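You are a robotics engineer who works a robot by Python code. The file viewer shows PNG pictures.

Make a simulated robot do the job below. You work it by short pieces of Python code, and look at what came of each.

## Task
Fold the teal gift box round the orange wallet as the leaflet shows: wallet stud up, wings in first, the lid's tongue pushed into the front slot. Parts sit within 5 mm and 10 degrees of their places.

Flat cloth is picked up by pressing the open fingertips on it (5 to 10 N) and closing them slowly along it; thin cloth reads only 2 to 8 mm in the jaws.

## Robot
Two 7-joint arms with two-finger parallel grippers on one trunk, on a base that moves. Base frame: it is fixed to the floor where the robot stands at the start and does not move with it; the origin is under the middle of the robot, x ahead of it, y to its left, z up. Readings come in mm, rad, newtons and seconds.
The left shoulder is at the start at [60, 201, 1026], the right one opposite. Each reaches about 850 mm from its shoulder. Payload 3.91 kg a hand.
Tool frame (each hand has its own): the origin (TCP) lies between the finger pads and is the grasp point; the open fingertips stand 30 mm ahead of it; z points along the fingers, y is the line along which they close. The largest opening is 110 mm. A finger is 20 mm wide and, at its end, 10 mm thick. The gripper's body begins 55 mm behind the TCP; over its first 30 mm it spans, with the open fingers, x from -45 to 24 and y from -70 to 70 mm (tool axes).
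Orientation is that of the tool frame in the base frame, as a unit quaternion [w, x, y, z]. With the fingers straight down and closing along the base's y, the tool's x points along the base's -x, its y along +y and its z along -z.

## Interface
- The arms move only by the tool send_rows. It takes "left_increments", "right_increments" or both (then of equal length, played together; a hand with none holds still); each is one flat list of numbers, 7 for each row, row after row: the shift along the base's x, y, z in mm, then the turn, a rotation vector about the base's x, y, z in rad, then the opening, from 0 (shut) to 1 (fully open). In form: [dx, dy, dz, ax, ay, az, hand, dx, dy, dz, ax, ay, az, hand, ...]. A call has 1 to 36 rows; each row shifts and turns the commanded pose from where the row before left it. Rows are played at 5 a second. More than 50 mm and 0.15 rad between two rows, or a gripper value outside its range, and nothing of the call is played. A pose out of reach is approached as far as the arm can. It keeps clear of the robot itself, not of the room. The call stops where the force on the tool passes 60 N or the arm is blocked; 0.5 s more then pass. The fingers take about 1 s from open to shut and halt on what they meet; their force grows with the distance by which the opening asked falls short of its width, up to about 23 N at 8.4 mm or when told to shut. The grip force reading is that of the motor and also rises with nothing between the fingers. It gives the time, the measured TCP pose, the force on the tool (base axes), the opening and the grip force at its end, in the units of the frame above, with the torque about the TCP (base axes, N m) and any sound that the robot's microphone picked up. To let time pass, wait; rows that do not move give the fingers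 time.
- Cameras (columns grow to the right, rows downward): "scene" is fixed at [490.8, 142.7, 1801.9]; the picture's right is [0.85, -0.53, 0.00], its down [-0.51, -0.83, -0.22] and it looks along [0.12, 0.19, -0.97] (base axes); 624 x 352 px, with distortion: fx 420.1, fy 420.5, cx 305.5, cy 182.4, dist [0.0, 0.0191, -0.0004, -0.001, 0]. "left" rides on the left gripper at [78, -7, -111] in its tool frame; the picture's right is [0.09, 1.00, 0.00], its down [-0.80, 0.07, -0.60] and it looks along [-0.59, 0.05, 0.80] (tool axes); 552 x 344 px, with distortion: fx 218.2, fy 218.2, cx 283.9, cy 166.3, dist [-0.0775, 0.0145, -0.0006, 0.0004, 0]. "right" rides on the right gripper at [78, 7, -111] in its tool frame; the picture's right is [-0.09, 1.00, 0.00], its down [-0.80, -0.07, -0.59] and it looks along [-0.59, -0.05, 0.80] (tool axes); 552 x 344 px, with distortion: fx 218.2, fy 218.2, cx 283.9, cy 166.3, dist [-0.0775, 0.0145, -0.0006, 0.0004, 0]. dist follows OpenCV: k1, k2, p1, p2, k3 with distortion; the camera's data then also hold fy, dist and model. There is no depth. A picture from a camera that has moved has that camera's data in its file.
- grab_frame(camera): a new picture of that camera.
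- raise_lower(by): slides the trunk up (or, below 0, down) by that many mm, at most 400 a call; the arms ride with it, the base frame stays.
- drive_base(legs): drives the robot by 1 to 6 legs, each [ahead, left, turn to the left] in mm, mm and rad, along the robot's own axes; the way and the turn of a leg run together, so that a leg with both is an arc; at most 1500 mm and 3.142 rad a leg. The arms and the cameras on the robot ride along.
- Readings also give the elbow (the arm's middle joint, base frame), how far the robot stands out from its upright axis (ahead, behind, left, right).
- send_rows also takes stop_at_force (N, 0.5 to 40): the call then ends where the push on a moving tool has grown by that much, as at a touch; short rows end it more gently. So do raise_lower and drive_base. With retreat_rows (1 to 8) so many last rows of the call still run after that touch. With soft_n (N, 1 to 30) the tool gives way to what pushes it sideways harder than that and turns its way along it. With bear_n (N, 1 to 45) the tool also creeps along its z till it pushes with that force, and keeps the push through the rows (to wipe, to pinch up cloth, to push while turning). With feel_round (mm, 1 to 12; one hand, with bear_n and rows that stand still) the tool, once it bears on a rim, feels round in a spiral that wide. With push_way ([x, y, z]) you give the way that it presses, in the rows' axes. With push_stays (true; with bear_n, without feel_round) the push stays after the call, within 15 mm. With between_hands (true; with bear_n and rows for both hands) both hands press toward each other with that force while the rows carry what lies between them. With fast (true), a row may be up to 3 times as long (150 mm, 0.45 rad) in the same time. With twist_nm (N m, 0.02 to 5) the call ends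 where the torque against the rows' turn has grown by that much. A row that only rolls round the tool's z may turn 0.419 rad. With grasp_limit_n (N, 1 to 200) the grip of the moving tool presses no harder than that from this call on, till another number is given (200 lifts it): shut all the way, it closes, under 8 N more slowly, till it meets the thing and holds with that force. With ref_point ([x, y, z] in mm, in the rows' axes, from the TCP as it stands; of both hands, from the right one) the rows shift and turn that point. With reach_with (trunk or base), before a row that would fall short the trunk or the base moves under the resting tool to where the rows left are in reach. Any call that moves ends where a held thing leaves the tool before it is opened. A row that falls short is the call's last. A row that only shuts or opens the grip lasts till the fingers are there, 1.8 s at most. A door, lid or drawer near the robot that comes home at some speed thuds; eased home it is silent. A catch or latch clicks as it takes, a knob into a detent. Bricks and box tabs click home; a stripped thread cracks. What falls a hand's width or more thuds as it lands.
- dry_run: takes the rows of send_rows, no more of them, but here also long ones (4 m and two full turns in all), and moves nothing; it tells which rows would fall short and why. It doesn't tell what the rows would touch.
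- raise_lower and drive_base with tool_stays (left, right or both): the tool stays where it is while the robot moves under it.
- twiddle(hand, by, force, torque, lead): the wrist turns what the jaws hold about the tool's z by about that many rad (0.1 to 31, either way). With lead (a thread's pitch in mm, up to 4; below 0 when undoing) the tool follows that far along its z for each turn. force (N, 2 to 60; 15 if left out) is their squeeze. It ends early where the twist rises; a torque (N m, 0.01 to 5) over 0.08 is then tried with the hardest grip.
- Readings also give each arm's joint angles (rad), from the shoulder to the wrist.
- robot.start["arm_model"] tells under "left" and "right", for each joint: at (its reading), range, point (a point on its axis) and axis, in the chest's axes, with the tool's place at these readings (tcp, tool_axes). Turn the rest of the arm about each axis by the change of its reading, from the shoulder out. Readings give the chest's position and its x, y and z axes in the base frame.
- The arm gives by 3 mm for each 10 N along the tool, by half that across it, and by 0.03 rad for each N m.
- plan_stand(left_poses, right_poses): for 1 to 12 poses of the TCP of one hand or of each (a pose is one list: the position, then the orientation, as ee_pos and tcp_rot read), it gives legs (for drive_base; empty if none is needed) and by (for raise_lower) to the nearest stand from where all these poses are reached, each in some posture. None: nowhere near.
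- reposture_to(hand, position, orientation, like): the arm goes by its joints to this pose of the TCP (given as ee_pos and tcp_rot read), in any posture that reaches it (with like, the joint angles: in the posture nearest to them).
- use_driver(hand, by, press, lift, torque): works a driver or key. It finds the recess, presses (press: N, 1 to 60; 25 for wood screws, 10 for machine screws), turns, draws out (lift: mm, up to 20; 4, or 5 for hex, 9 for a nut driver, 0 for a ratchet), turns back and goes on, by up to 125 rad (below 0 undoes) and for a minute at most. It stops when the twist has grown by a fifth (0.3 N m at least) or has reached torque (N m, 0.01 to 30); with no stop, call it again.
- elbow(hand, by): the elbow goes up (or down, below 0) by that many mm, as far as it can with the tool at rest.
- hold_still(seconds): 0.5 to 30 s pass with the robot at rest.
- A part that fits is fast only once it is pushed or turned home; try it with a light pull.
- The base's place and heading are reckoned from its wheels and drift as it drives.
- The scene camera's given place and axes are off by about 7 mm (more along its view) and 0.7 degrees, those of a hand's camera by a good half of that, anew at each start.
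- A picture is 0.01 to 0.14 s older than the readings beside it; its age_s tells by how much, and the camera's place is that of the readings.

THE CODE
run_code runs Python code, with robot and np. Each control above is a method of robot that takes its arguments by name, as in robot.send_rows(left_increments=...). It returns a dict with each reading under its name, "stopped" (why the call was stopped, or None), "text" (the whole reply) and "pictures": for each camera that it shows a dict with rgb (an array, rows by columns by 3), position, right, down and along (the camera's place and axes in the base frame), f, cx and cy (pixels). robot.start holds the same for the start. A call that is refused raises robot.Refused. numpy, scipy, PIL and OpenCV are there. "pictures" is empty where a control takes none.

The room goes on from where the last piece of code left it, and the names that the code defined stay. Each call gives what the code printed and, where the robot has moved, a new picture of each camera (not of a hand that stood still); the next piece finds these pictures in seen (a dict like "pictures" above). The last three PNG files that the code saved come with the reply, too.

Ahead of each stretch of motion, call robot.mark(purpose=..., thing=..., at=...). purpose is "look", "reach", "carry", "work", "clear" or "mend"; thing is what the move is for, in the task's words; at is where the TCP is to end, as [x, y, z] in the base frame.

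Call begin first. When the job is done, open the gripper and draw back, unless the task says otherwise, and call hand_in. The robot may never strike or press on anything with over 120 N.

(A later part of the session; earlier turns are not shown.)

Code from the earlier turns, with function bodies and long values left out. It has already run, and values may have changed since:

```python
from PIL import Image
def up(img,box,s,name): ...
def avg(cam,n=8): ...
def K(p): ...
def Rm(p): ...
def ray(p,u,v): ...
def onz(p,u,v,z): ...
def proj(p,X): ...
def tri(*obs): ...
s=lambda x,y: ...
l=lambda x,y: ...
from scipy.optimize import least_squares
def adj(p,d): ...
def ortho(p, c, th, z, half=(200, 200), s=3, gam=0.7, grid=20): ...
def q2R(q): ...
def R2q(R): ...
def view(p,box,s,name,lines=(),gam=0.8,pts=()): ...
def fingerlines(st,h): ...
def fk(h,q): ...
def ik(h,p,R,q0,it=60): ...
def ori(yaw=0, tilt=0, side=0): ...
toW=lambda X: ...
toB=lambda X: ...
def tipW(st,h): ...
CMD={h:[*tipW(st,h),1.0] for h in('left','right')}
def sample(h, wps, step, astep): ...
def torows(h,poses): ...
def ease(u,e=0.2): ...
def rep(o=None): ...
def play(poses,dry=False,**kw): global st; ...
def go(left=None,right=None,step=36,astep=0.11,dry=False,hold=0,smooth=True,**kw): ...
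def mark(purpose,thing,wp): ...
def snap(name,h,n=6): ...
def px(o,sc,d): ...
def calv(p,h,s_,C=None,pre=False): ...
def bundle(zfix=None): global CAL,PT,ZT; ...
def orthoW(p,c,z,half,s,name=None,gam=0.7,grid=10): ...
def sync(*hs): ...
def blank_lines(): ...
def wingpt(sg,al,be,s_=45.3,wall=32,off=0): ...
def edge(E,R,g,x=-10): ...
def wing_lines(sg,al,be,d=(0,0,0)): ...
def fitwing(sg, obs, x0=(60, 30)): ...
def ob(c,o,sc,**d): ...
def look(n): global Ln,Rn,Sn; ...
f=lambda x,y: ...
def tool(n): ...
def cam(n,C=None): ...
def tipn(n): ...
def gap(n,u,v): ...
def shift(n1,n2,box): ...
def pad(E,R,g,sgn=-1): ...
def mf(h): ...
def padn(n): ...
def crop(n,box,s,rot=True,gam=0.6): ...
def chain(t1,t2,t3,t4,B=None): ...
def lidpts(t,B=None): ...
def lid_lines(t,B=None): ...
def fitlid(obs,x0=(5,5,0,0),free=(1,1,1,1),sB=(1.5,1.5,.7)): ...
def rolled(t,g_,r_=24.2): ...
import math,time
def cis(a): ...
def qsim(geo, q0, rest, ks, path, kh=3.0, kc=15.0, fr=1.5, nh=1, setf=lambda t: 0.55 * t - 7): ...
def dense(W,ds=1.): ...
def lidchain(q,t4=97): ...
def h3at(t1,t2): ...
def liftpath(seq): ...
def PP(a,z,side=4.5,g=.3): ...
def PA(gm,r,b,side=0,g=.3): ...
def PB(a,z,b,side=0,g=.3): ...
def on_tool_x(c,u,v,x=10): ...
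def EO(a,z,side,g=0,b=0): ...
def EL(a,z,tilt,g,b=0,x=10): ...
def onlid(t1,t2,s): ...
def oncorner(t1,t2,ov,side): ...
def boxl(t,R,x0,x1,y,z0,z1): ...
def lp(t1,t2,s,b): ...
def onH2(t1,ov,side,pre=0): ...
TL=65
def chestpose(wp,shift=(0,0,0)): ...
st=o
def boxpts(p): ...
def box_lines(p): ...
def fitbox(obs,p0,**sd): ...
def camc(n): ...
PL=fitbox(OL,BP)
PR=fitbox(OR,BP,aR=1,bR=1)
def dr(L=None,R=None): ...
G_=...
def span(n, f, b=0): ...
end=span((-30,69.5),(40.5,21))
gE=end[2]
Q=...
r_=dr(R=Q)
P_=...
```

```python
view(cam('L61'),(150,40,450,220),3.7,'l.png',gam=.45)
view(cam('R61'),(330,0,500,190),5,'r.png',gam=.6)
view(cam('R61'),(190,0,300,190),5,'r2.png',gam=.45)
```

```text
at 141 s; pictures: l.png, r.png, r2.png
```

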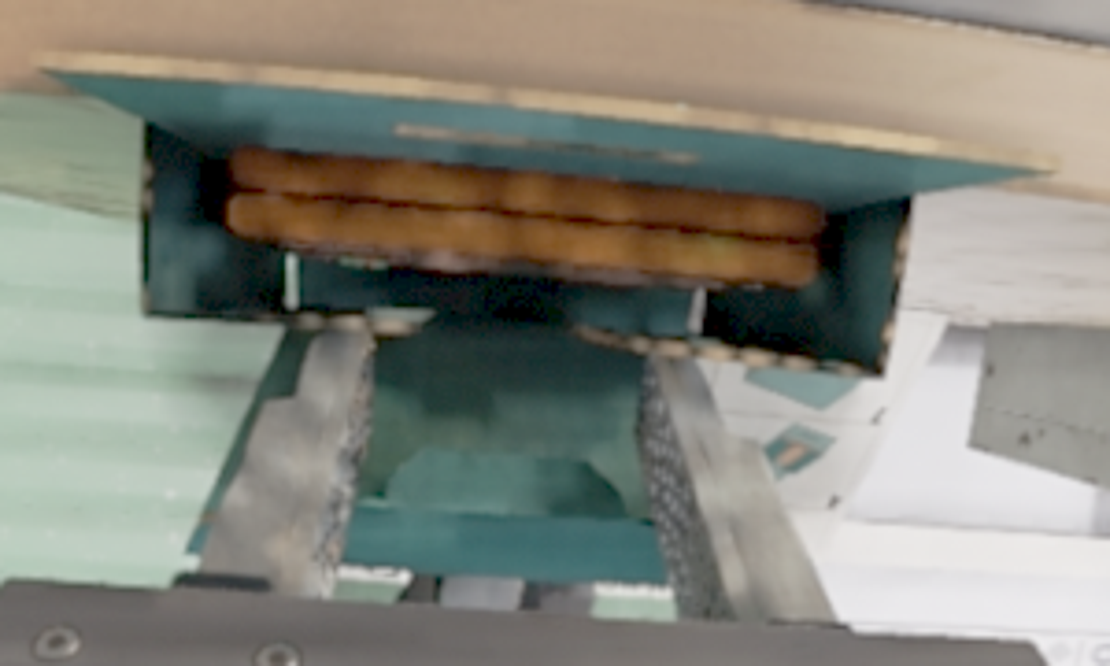

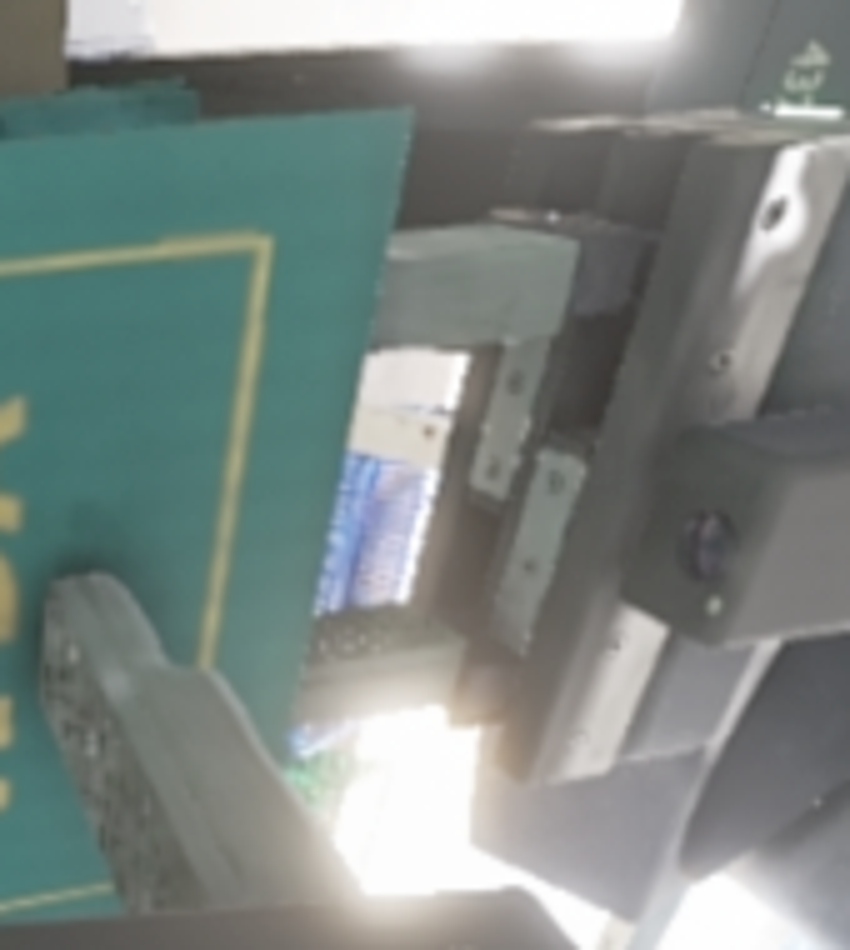

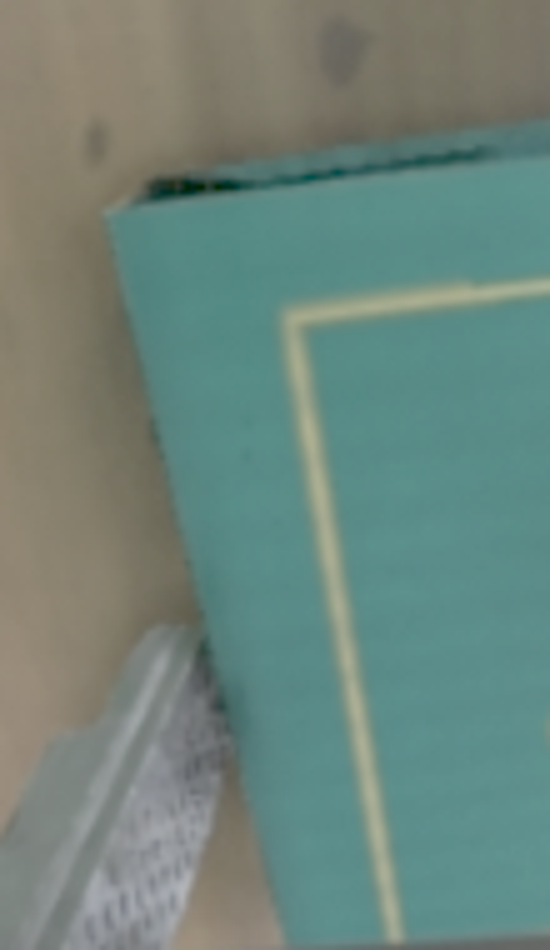

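```python
OL=ob(cam('L61'),(150,40),3.7,wR=(35,60),wL=(1058,165),bFR=(146,115),bFL=(910,194),cFR=(145,314),cFL=(882,373),tFR=(412,327),tFL=(630,346),tR=(424,450),tL=(585,460),**{'4R':(385,503),'4L':(622,519),'3R':(186,553)})
OR=ob(cam('R61'),(330,0),5,gbR=(263,243),**{'3R':(412,105)})+ob(cam('R61'),(190,0),5,gaR=(292,318),cBR=(147,178),**{'2R':(108,212)})
OS=ob(Sn,(270,160),6,gaL=(389,312),gbL=(259,449),gbR=(467,635),wL=(110,580),wR=(357,805),**{'2L':(386,266)})
P0=dict(PL,aL=90,bL=90,aR=90,bR=90,t1=70,t2=85,a=-25)
P1=fitbox(OL,P0);P2=fitbox(OL+OR,P0);P3=fitbox(OL+OR+OS,P0)
d=boxpts(P3)
for k in('1R','2R','3R','fR','fL','tR','wR','0R'):print(k,d[k])
t_,R_=tipn('L61');print('E-',t_-10*R_[:,0],'E+',t_+10*R_[:,0]);
for k in('fR','fL'):print(k,R_.T@(d[k]-t_))
t_,R_=tipn('R61');print('far',t_-37.8*R_[:,1],'near',t_+47.8*R_[:,1],t_+37.8*R_[:,1])
view(cam('L61'),(150,40,450,220),3.7,'l.png',gam=.45,lines=box_lines(P3))
```

```text
a -25.4(0.3) b -0.7(0.3) z 0.9(0.2) yaw -0.7(0.4) aL 89.9(0.6) bL 91.7(0.8) aR 90.6(0.5) bR 91.1(0.7) t1 61.3(1.6) t2 93.3(1.4) t3 72.1(1.6) t4 95.7(2.6) tf 1.3(0.5) | res {'wR': 0.9, 'wL': 1.7, 'bFR': 1.2, 'bFL': 1.7, 'cFR': 1.2, 'cFL': 1.4, 'tFR': 1.1, 'tFL': 0.8, 'tR': 0.3, 'tL': 0.8, '4R': 0.7, '4L': 0.2, '3R': 0.1}
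a -21.4(0.2) b 0.2(0.1) z -0.1(0.2) yaw 0.5(0.1) aL 87.7(0.6) bL 92.5(0.8) aR 87.1(0.4) bR 93.2(0.7) t1 74.0(0.5) t2 81.8(0.5) t3 73.4(1.2) t4 95.6(2.2) tf 1.1(0.5) | res {'wR': 4.7, 'wL': 7.1, 'bFR': 1.9, 'bFL': 2.4, 'cFR': 1.9, 'cFL': 0.6, 'tFR': 1.7, 'tFL': 0.3, 'tR': 0.4, 'tL': 1.6, '4R': 0.5, '4L': 0.7, '3R': 1.0, 'gbR': 1.4, 'gaR': 1.5, 'cBR': 8.9, '2R': 1.5}
a -21.7(0.2) b 0.2(0.1) z -0.1(0.2) yaw 0.5(0.1) aL 88.0(0.6) bL 92.3(0.8) aR 87.2(0.4) bR 93.1(0.7) t1 73.7(0.5) t2 82.2(0.5) t3 73.1(1.2) t4 96.1(2.2) tf 1.3(0.5) | res {'wR': 3.0, 'wL': 2.5, 'bFR': 1.7, 'bFL': 2.4, 'cFR': 2.0, 'cFL': 0.6, 'tFR': 1.7, 'tFL': 0.4, 'tR': 0.4, 'tL': 1.6, '4R': 0.5, '4L': 0.8, '3R': 1.1, 'gbR': 1.1, 'gaR': 1.4, 'cBR': 9.5, '2R': 1.4, 'gaL': 0.4, 'gbL': 0.5, '2L': 0.7}
1R [ 36.41 -62.76   1.32]
2R [ 45.94 -62.67  33.96]
3R [-61.75 -63.48  82.19]
fR [-78.42 -29.33  63.41]
fL [-78.96  28.66  63.41]
tR [-67.4  -16.23  55.61]
wR [-111.08  -64.14    2.03]
0R [-78.59 -63.84   1.32]
E- [-50.49  -0.08  51.93] E+ [-58.9   -0.1   33.78]
fR [ -8.64 -29.39 -30.04]
fL [ -8.48  28.61 -30.79]
far [41.58  1.32 22.37] near [-29.31   1.71  70.34] [-21.03   1.66  64.74]
at 141 s; pictures: l.png
```

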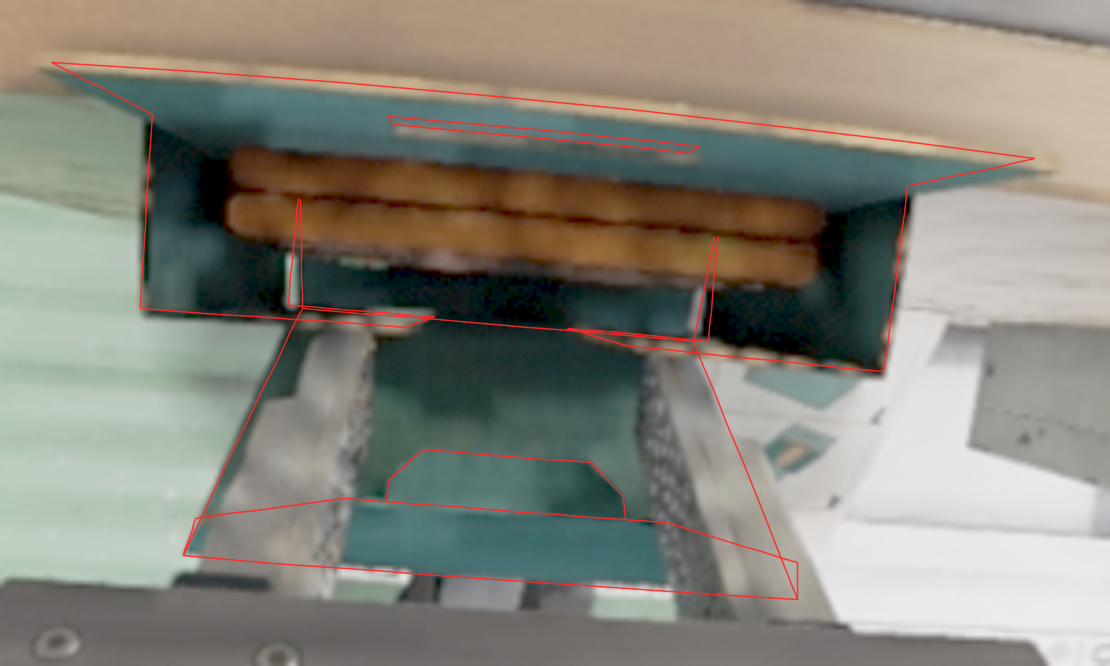

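```python
OR=[o_ for o_ in OR if o_[1]!='cBR'];P3=fitbox(OL+OR+OS,P0)
def EM(a,z,t,g,b=1.):return EL(a,z,t,g,b,-10)
Q=[EL(-62.5,33.5,65,.5,2),EL(-68,33.5,65,.5,1.8),EL(-75,35,65,.5,1.6),EL(-83,37,65,.5,1.4),EL(-96,36,64,.55,1.2),EM(-105,49,60,.75),EM(-119,37,56,.95),EM(-126,21,52,1),EM(-127,6,50,1),EM(-126,-4,50,1),EM(-125,-7,50,1)]
r_=dr(Q+[EM(-118,-12,50,1)]);print(r_)
if 'every row' in r_:
    mark('reach','the front wall',Q[-1])
    o=play({'left':Q})
    look(62)
    P_=dict(P3,t3=60,t1=70,t2=86,aL=85,aR=85,bL=83,bR=83)
    view(cam('L62'),(120,40,440,220),3.4,'l.png',gam=.55)
    view(cam('R62'),(100,0,500,230),2.8,'r.png',lines=box_lines(P_))
    view(Sn,(270,160,430,310),6,'s.png')
```

```text
a -25.4(0.3) b 0.0(0.1) z 0.9(0.2) yaw 0.1(0.1) aL 90.5(0.6) bL 91.1(0.8) aR 90.3(0.5) bR 91.4(0.7) t1 66.7(0.6) t2 88.9(0.5) t3 73.1(1.2) t4 96.3(2.2) tf 1.4(0.5) | res {'wR': 1.2, 'wL': 1.1, 'bFR': 0.7, 'bFL': 2.4, 'cFR': 1.0, 'cFL': 1.6, 'tFR': 0.9, 'tFL': 1.0, 'tR': 0.2, 'tL': 1.8, '4R': 0.6, '4L': 1.0, '3R': 0.8, 'gbR': 1.1, 'gaR': 0.3, '2R': 0.2, 'gaL': 0.2, 'gbL': 0.8, '2L': 0.8}
every row is in reach
t 143.8 stopped: None | trunk 1026.2
  left tip [-130.45   -0.86  -14.39] d [ 0.97 -1.86  0.27] dR [-0.05 -0.22 -0.14] F [-1.34  0.4  -0.3 ] M [-0.01 -0.02  0.01] w 110.1 0.1
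  right tip [ 9.74  1.32 41.43] d [ 0.37  1.32 -0.99] dR [-0.16 -0.53 -0.05] F [0.09 0.29 0.  ] M [ 0.02  0.01 -0.03] w 75.7 0.1
  > left joints allow a turn about the tool's z of: [1.047, -4.014]
at 144 s; pictures: scene, left, l.png, r.png, s.png
```

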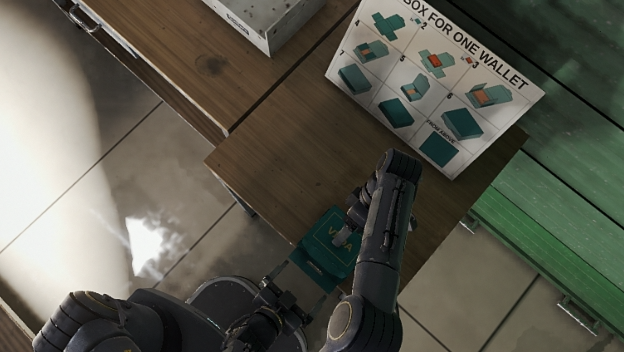

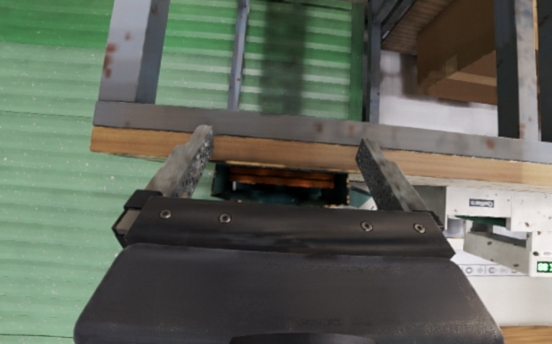

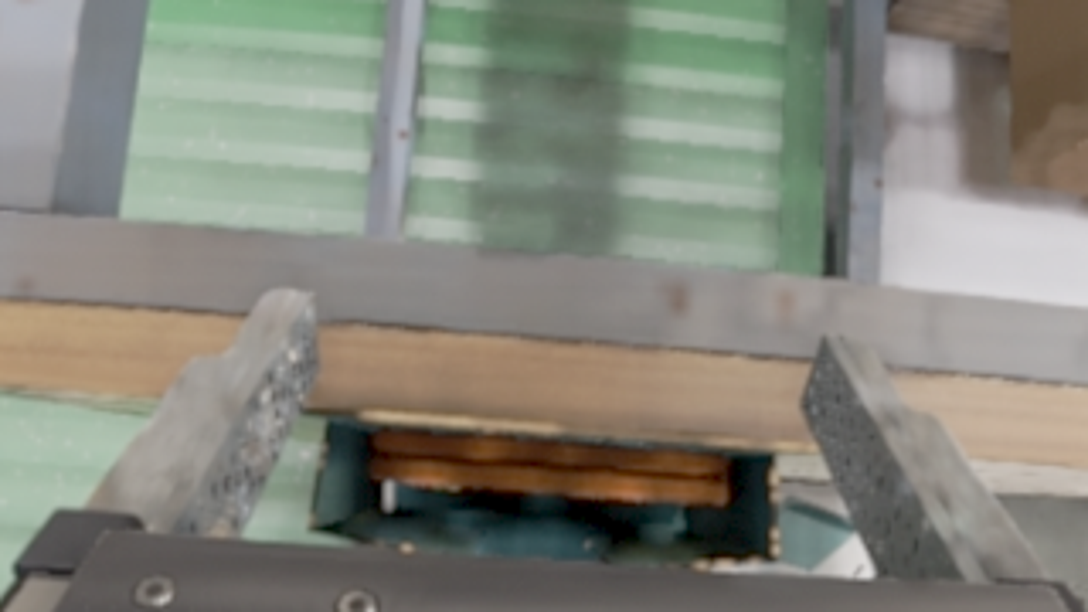

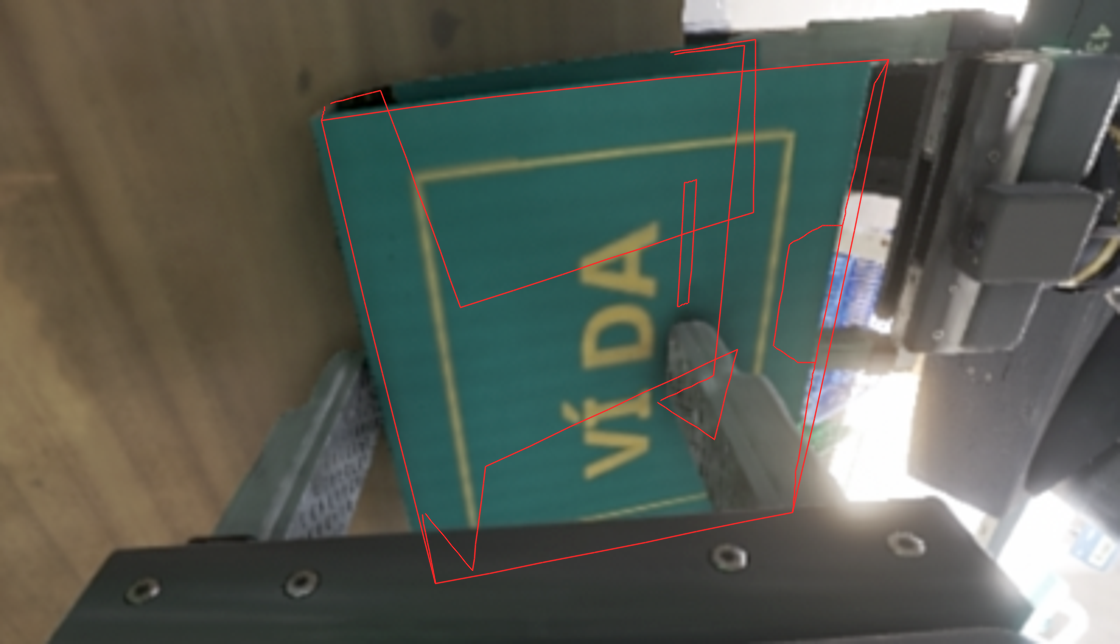

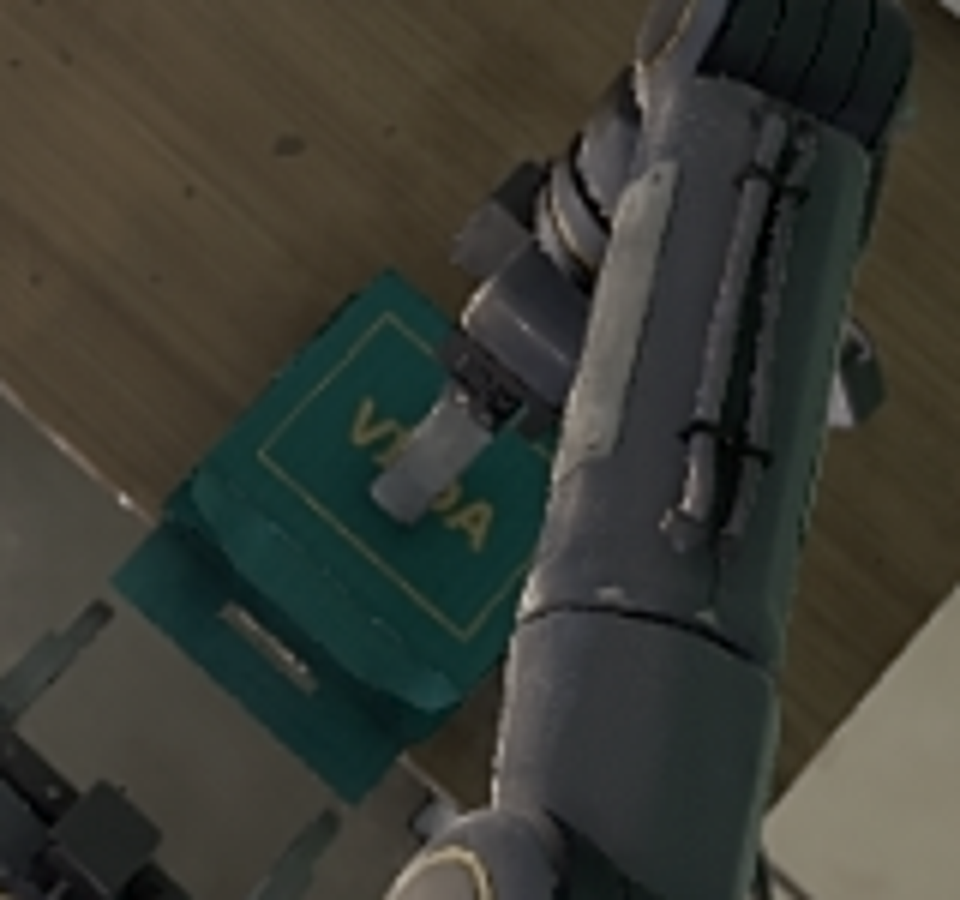

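```python
view(cam('L62'),(195,145,375,215),6,'l.png',gam=.5)
OL=ob(cam('L62'),(120,40),3.4,bFR=(328,420),bFL=(772,452),cFR=(312,527),cFL=(777,558))
OR=ob(cam('R62'),(100,0),2.8,gbR=(789,136),gaR=(417,177),cBR=(390,87),**{'3R':(871,60),'2R':(311,119)})
OS=ob(Sn,(270,160),6,gaL=(389,314),gbL=(259,453),gbR=(466,639),wL=(110,580),wR=(355,805),**{'2L':(386,268)})
P4=fitbox(OL+OR+OS,dict(P3,t3=60))
d=boxpts(P4)
for k in('1R','2R','3R','fR','tR','wR','wL','0R'):print(k,d[k])
t_,R_=tipn('L62');print('E-',t_-10*R_[:,0],'cmd',CMD['left'][0]-10*CMD['left'][1][:,0])
t_,R_=tipn('R62');print('far',t_-37.8*R_[:,1],'near',t_+47.8*R_[:,1],t_+37.8*R_[:,1],'d',t_-CMD['right'][0])
view(cam('L62'),(195,145,375,215),6,'l2.png',gam=.5,lines=box_lines(P4)+[[toB([-91,-100,0]),toB([-91,100,0])]])
view(Sn,(270,160,430,310),6,'s.png',lines=box_lines(P4)+[[toB([-91,-150,0]),toB([-91,150,0])]])
```

```text
a -27.2(0.4) b -0.2(0.1) z 0.5(0.3) yaw -0.1(0.1) aL 88.1(1.1) bL 91.1(30.0) aR 85.5(0.5) bR 91.4(30.0) t1 64.4(0.6) t2 92.7(0.6) t3 60.0(30.0) t4 96.3(30.0) tf 1.3(18.7) | res {'bFR': 1.1, 'bFL': 2.4, 'cFR': 1.1, 'cFL': 1.0, 'gbR': 0.9, 'gaR': 0.7, 'cBR': 0.4, '3R': 0.6, '2R': 0.8, 'gaL': 0.2, 'gbL': 0.5, 'wL': 0.6, 'wR': 0.5, '2L': 0.8}
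1R [ 30.19 -63.84   1.92]
2R [ 44.86 -63.88  32.59]
3R [-63.88 -63.42  78.41]
fR [-83.64 -29.07  63.37]
tR [-74.25 -16.09  53.51]
wR [-117.31  -63.49    2.64]
wL [-117.     63.51    2.64]
0R [-84.81 -63.56   1.92]
E- [-123.24   -0.93   -6.34] cmd [-125.    1.   -7.]
far [40.46  1.04 20.16] near [-30.48   1.26  68.06] [-22.19   1.24  62.47] d [-0.23  1.14 -1.1 ]
at 144 s; pictures: l.png, l2.png, s.png
```

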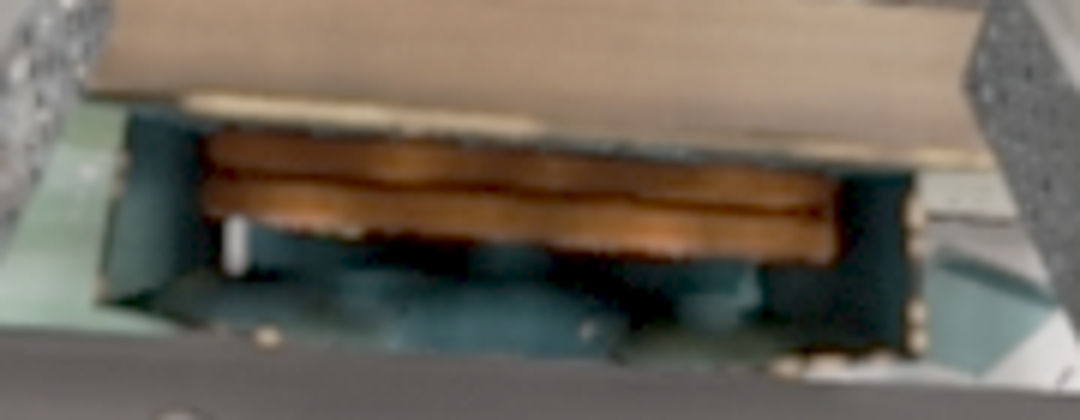

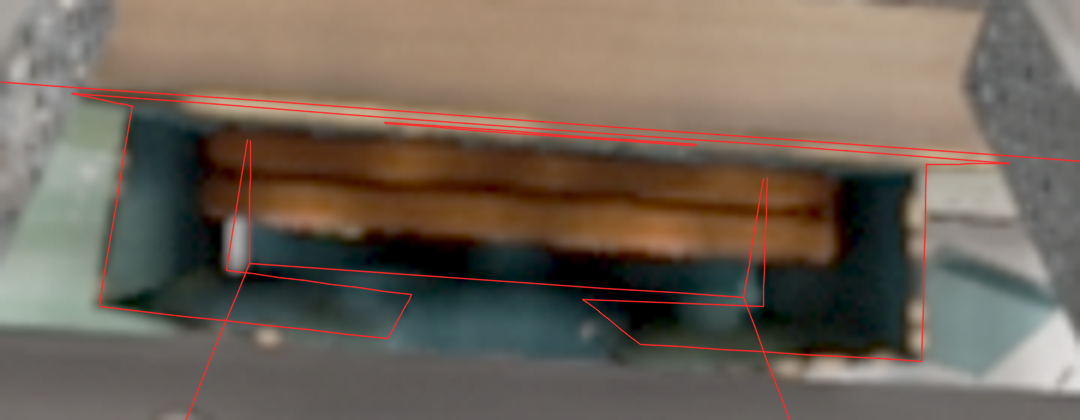

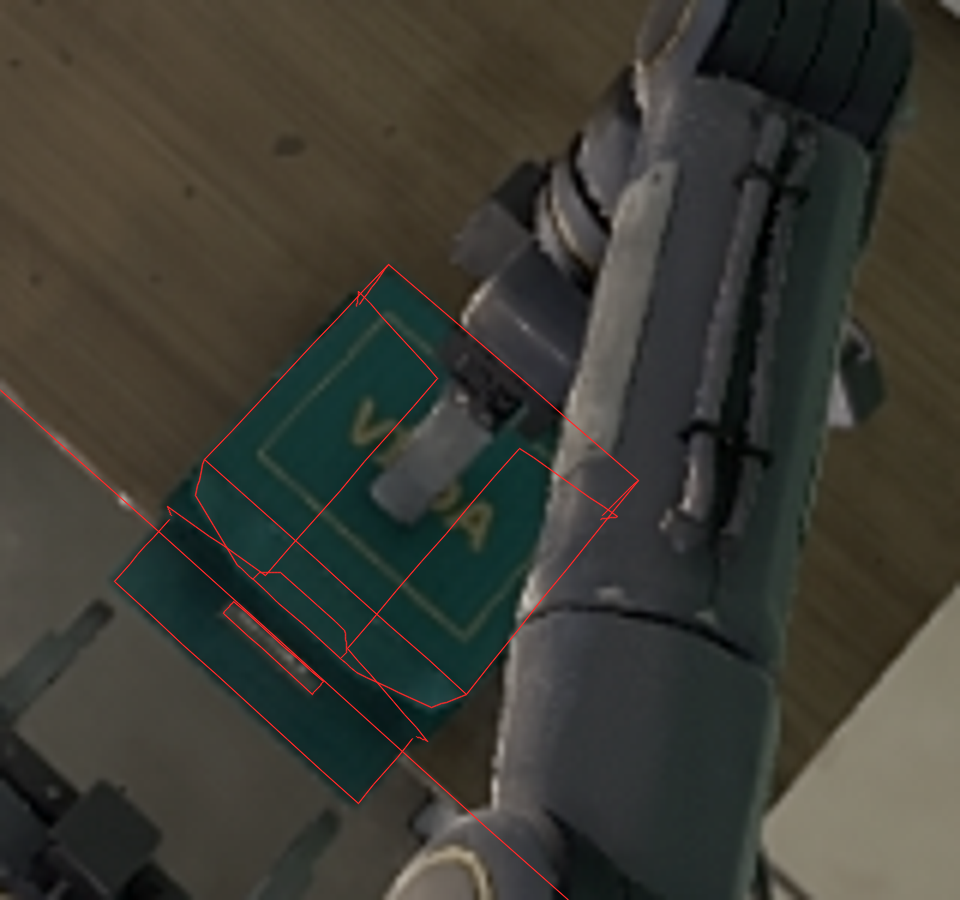

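```python
def EM(a,z,t,g,b=1.7):return EL(a,z,t,g,b,-10)
Q=[EM(-123,-8,45,1),EM(-120,-8.5,39,1),EM(-117.5,-8.5,33,1),EM(-115,-8,30,1),EM(-112.5,-6.5,30,1),EM(-110,-4.8,30,1),EM(-107.5,-3.2,30,1),EM(-105,-1.6,30,1),EM(-103,.5,30,1),EM(-101.5,3,30,1)]
r_=dr(Q);print(r_)
if 'every row' in r_:
    mark('work','raise the front wall',Q[-1])
    o=play({'left':Q+[Q[-1]]*2})
    look(63)
    P_=dict(P4,a=-20,t1=83,t2=75,tf=20)
    view(cam('L63'),(120,40,440,220),3.4,'l.png',gam=.55)
    view(cam('R63'),(100,0,500,230),2.8,'r.png',gam=.6)
    view(Sn,(270,160,430,310),6,'s.png');print(mf('left'),mf('right'))
```

```text
every row is in reach
t 146.2 stopped: None | trunk 1026.2
  left tip [-111.05    0.56   -1.48] d [-0.89 -1.14  0.52] dR [-0.02  0.39 -0.21] F [-4.76 -0.57 -0.3 ] M [-0.    0.06 -0.02] w 110.1 0.1
  right tip [10.6   2.55 43.08] d [1.23 2.55 0.66] dR [-0.21 -0.71 -0.13] F [3.06 0.14 1.7 ] M [ 0.02 -0.14 -0.02] w 75.8 1.3
  > left_mean force: [-4.16, -0.82, -0.35]
  > right_mean force: [2.74, 1.11, 1.49]
  > left joints allow a turn about the tool's z of: [5.411, -3.84]
[-4.22  0.4  -0.35] [2.94 0.29 1.49]
at 146 s; pictures: scene, left, l.png, r.png, s.png
```

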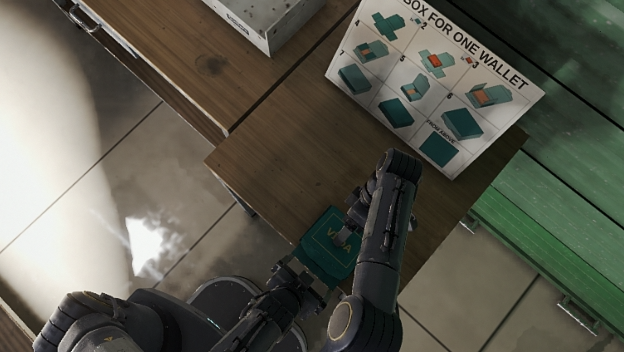

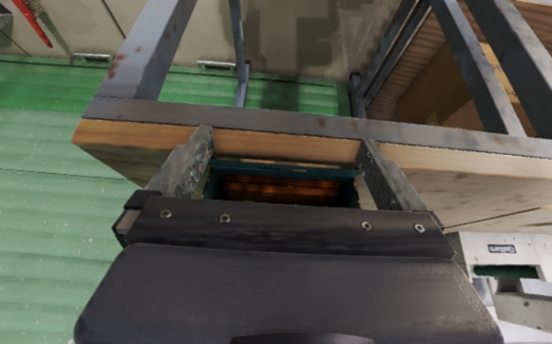

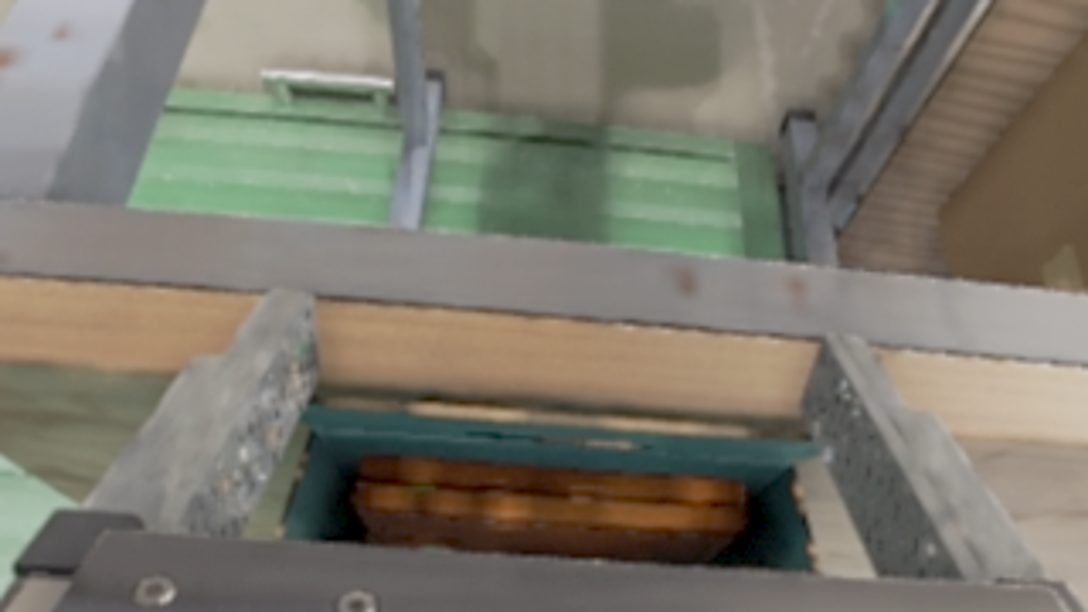

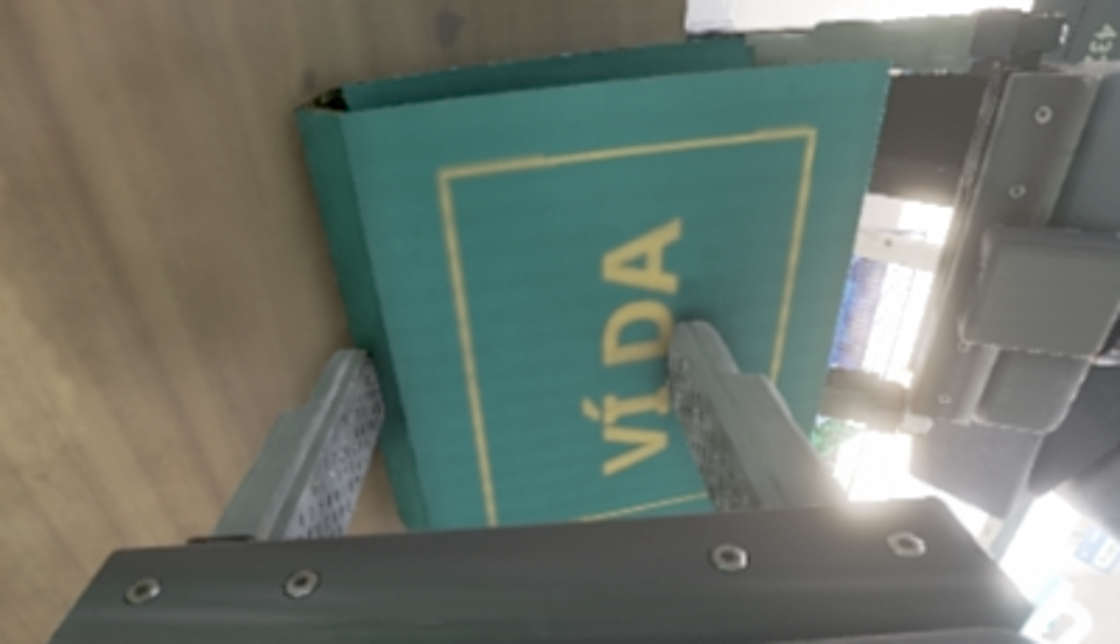

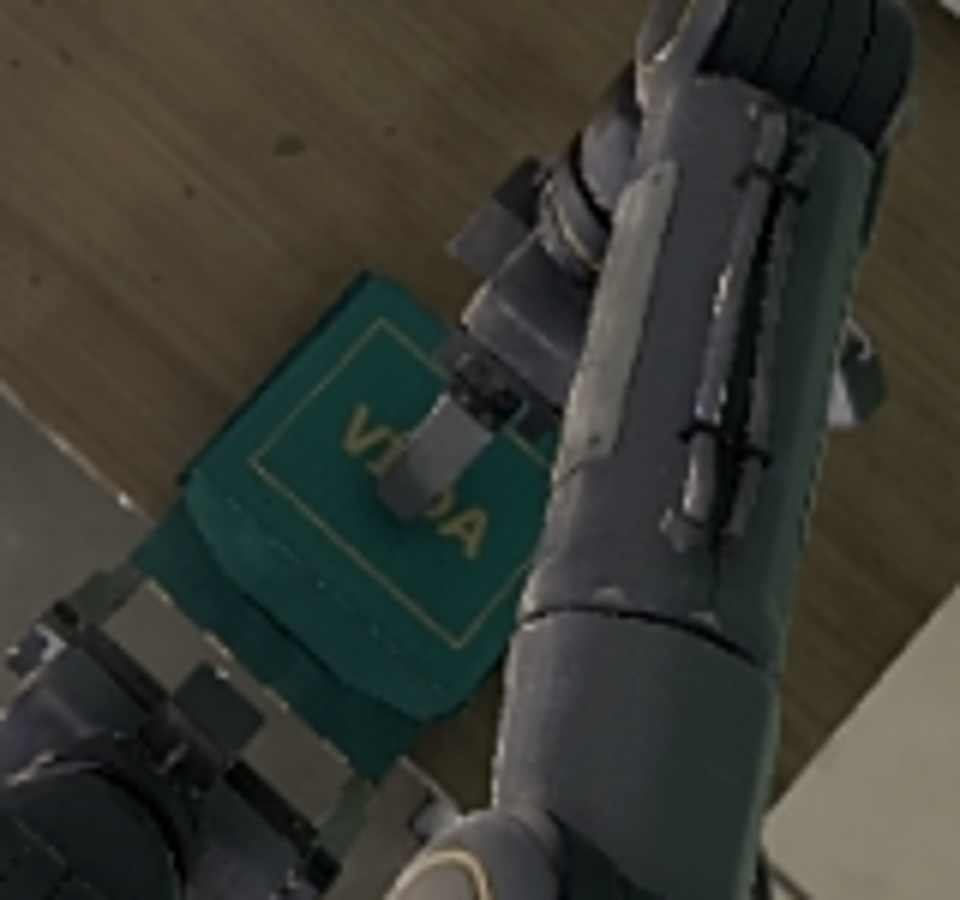

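```python
OL=ob(cam('L63'),(120,40),3.4,bFR=(313,432),bFL=(792,466))
OR=ob(cam('R63'),(100,0),2.8,gbR=(811,132),gaR=(443,174),cBR=(340,87),**{'3R':(889,60),'2R':(339,114),'1R':(299,110)})
OS=ob(Sn,(270,160),6,gaL=(382,320),gbL=(250,458),gbR=(459,646),wR=(377,781),**{'2L':(377,272)})
P5=fitbox(OL+OR+OS,dict(P4,a=-19,t1=88,t2=68,tf=18,bL=83,bR=83))
d=boxpts(P5)
for k in('1R','2R','3R','fR','tR','wR','wL','0R'):print(k,d[k])
t_,R_=tipn('L63');print('E-',t_-10*R_[:,0],'cmd',CMD['left'][0]-10*CMD['left'][1][:,0])
t_,R_=tipn('R63');print('far',t_-37.8*R_[:,1],'near',t_+47.8*R_[:,1],t_+37.8*R_[:,1],'d',t_-CMD['right'][0])
view(cam('L63'),(195,135,375,215),6,'l2.png',gam=.5,lines=box_lines(dict(P5,tf=18)))
view(cam('R63'),(100,0,500,230),2.8,'r.png',gam=.6,lines=box_lines(P5))
print(st['left_joint angles'],st['left_elbow'])
```

```text
a -16.6(0.3) b -0.0(0.1) z 3.9(0.3) yaw -0.4(0.1) aL 88.1(30.0) bL 83.0(30.0) aR 83.1(0.6) bR 83.0(30.0) t1 88.4(0.6) t2 71.1(0.6) t3 60.0(30.0) t4 96.3(30.0) tf 12.2(9.5) | res {'bFR': 1.1, 'bFL': 0.8, 'gbR': 0.6, 'gaR': 1.1, 'cBR': 1.1, '3R': 0.8, '2R': 0.5, '1R': 1.9, 'gaL': 0.7, 'gbL': 0.4, 'wR': 0.1, '2L': 1.6}
1R [ 40.53 -63.88   5.27]
2R [ 41.49 -63.88  39.26]
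3R [-69.   -62.97  80.67]
fR [-88.01 -28.55  64.85]
tR [-78.18 -15.61  55.37]
wR [-106.24  -62.93   12.12]
wL [-105.42   64.06   12.12]
0R [-74.47 -63.14   5.27]
E- [-102.48    0.05    3.3 ] cmd [-101.5    1.7    3. ]
far [40.97  1.13 21.57] near [-30.17   1.44  69.17] [-21.86   1.41  63.61] d [0.18 1.27 0.18]
[-1.285, 1.131, -0.632, 2.105, 0.908, -0.063, -0.014] [269.6, 85.6, 1264.9]
at 146 s; pictures: l2.png, r.png
```

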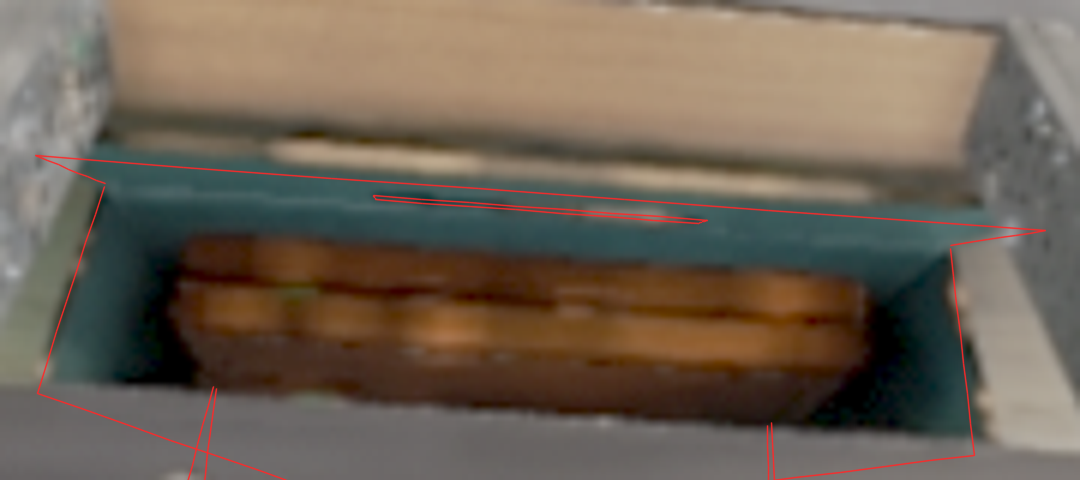

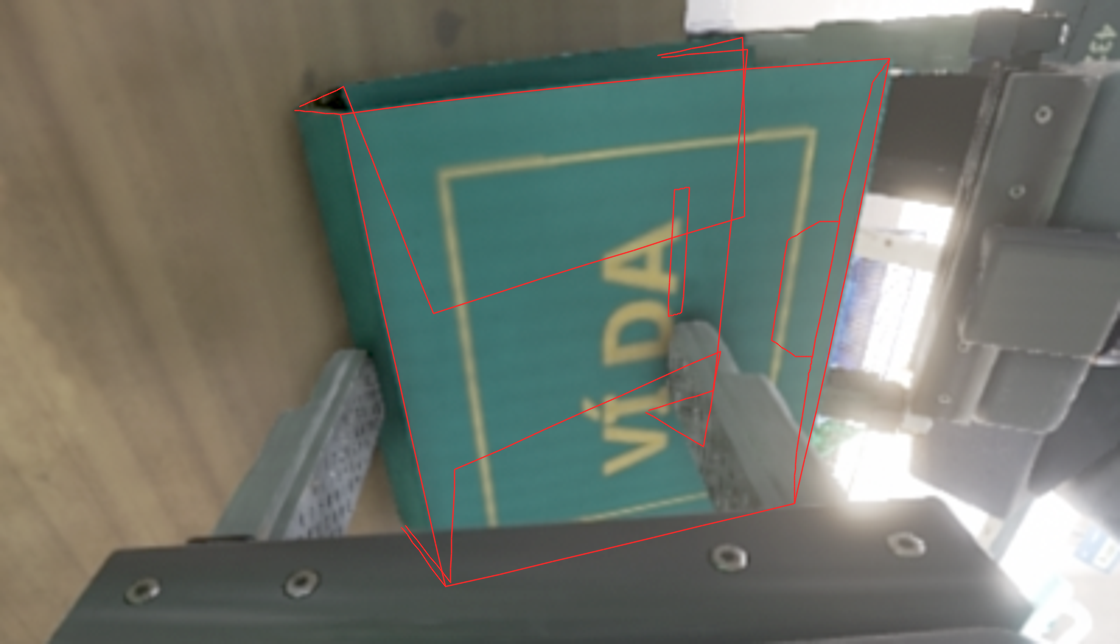

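```python
Q=[EM(-100.3,4.3,30,1),EM(-98.6,6.6,30,1),EM(-96.5,9.4,30,1),EM(-94,12.3,30,1),EM(-91,15.2,30,1),EM(-87.8,17.6,31,1),EM(-84.8,19.2,35,1),EM(-82.2,20,41,1),EM(-80,20.3,47,1),EM(-78.3,20.3,52,1),EM(-77.3,20.2,55,1)]
r_=dr(Q);print(r_)
if 'every row' in r_:
    mark('work','raise the front wall',Q[-1])
    o=play({'left':Q+[Q[-1]]*2})
    look(64)
    P_=dict(P5,z=.5,t1=90,t2=68,tf=88)
    view(cam('L64'),(180,100,390,220),5.2,'l.png',gam=.5)
    view(cam('R64'),(100,0,500,230),2.8,'r.png',gam=.6)
    view(Sn,(270,160,430,310),6,'s.png');print(mf('left'),mf('right'))
```

```text
every row is in reach
t 148.9 stopped: None | trunk 1026.2
  left tip [-82.63   1.06  14.03] d [ 0.41 -0.64  2.02] dR [-0.12 -0.08 -0.36] F [-2.99 -0.58 -0.8 ] M [-0.04  0.05 -0.03] w 110.1 0.1
  right tip [ 9.43  1.27 41.  ] d [ 0.06  1.27 -1.41] dR [-0.14 -0.61 -0.22] F [3.15 0.42 0.  ] M [ 0.   -0.13 -0.04] w 76.1 1.0
  > left_mean force: [-3.27, -0.65, -0.81]
  > right_mean force: [3.3, 1.01, 0.42]
  > left joints allow a turn about the tool's z of: [1.396, -4.538]
[-3.32  0.31 -0.81] [3.45 0.03 0.42]
at 149 s; pictures: scene, left, l.png, r.png, s.png
```

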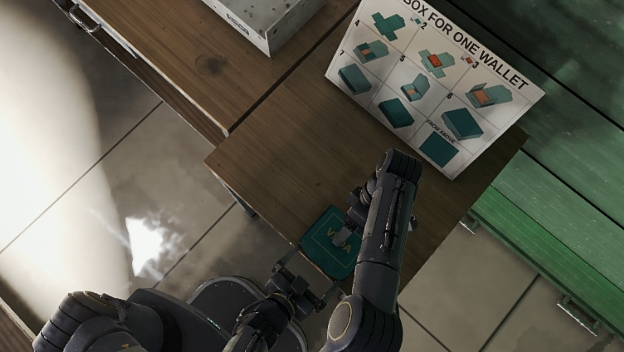

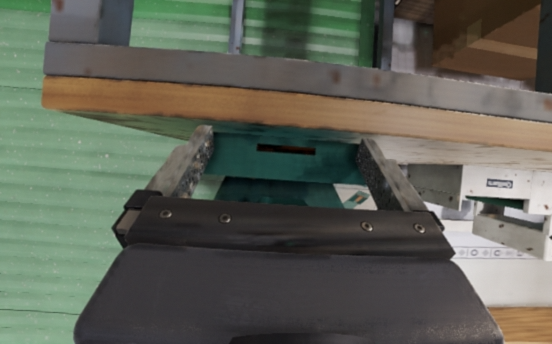

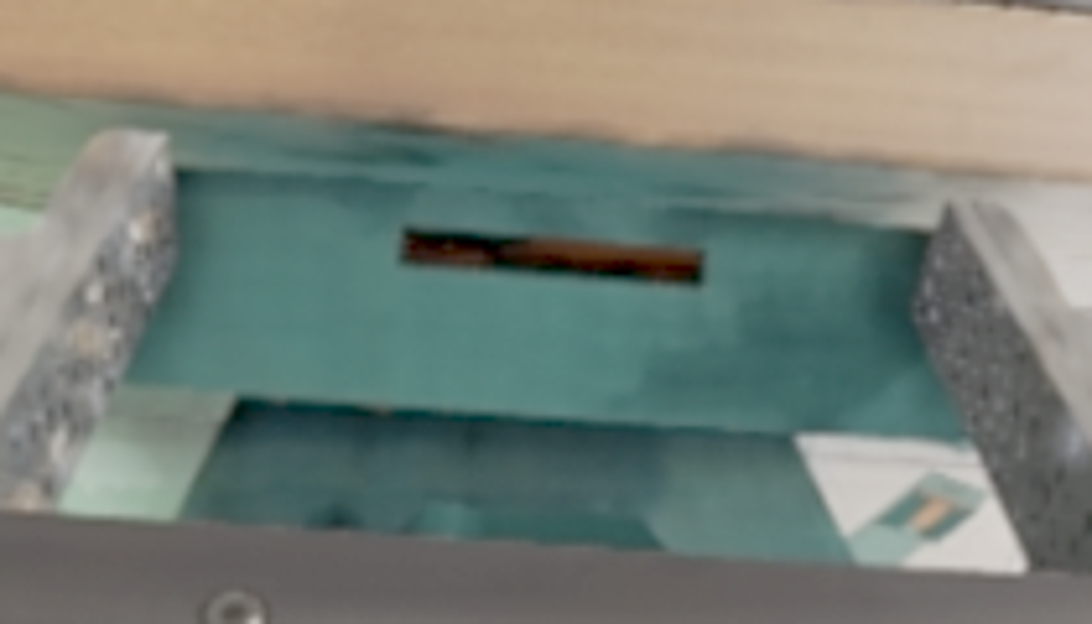

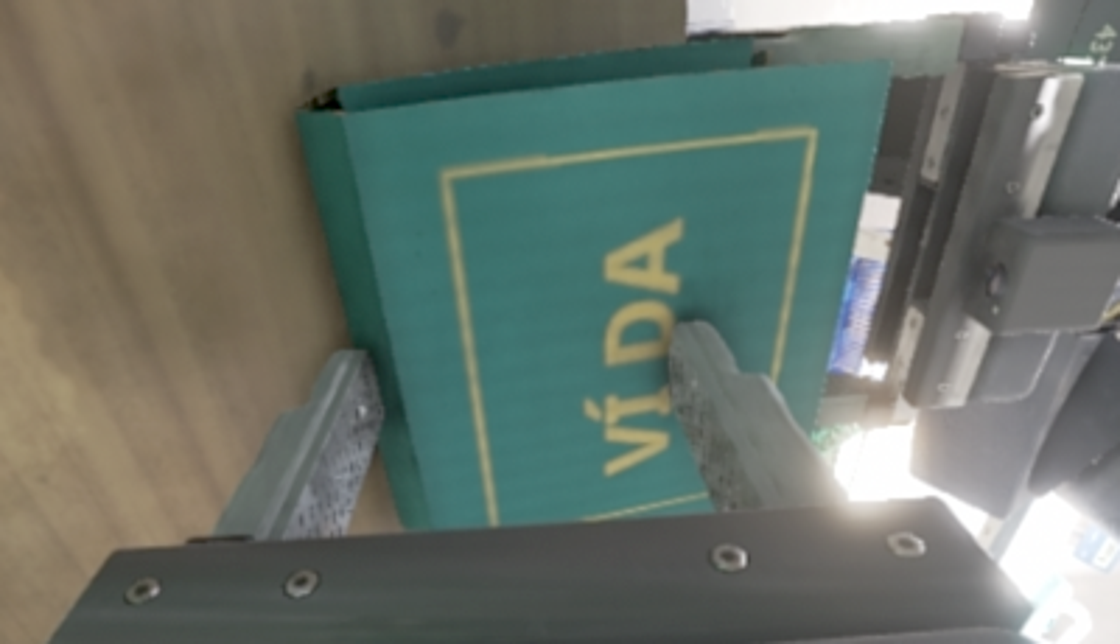

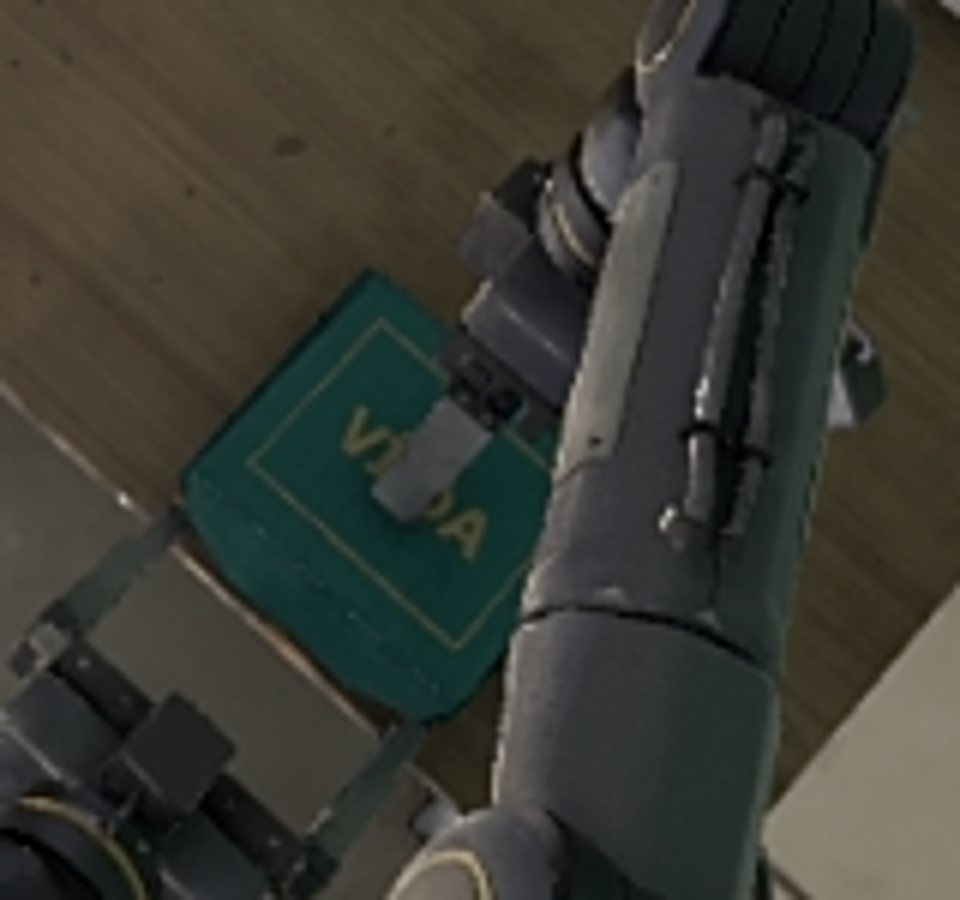

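```python
def on_a(c,u,v,a):
    return np.r_[a,least_squares(lambda p:proj(c,toB([a,*p]))[0]-[u,v],[0,10]).x]
t_,R_=tipn('L64');Em=t_-10*R_[:,0];print('E-',Em,'cmd',CMD['left'][0]-10*CMD['left'][1][:,0],'cam',toW(cam('L64')['position']))
for a_ in(Em[0],Em[0]+3):
    print({k:on_a(cam('L64'),*v,a_).round(1)[1:].tolist() for k,v in px((180,100),5.2,dict(dR=(404,228),dL=(705,250),uR=(402,263),uL=(703,286),c0=(176,169),c1=(925,232),w0=(128,384),w1=(960,440))).items()})
t_,R_=tipn('R64');print('far',t_-37.8*R_[:,1],'near',t_+47.8*R_[:,1],t_+37.8*R_[:,1],'d',t_-CMD['right'][0])
view(cam('R64'),(195,15,255,65),14,'r.png',gam=.5)
view(cam('R64'),(335,0,430,55),10,'r2.png',gam=.5)
a_=view(cam('R62'),(190,0,430,60),4.5,None,gam=.5);b_=view(cam('R63'),(190,0,430,60),4.5,None,gam=.5);c_=view(cam('R64'),(190,0,430,60),4.5,None,gam=.5)
Image.fromarray(np.vstack([a_,b_,c_])).save('r3.png')
```

```text
E- [-76.85   0.32  21.93] cmd [-77.3   1.7  20.2] cam [-245.92   -8.8    27.18]
{'dR': [-22.6, 15.5], 'dL': [22.5, 15.3], 'uR': [-22.5, 20.7], 'uL': [22.6, 20.7], 'c0': [-56.8, 9.4], 'c1': [56.2, 9.8], 'w0': [-61.8, 41.7], 'w1': [64.5, 41.1]}
{'dR': [-22.8, 15.3], 'dL': [23.1, 15.1], 'uR': [-22.7, 20.6], 'uL': [23.2, 20.6], 'c0': [-57.7, 9.1], 'c1': [57.3, 9.5], 'w0': [-62.7, 41.9], 'w1': [65.8, 41.4]}
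far [40.5   0.54 20.32] near [-30.62   0.84  67.95] [-22.31   0.81  62.39] d [-0.27  0.67 -1.06]
at 149 s; pictures: r.png, r2.png, r3.png
```

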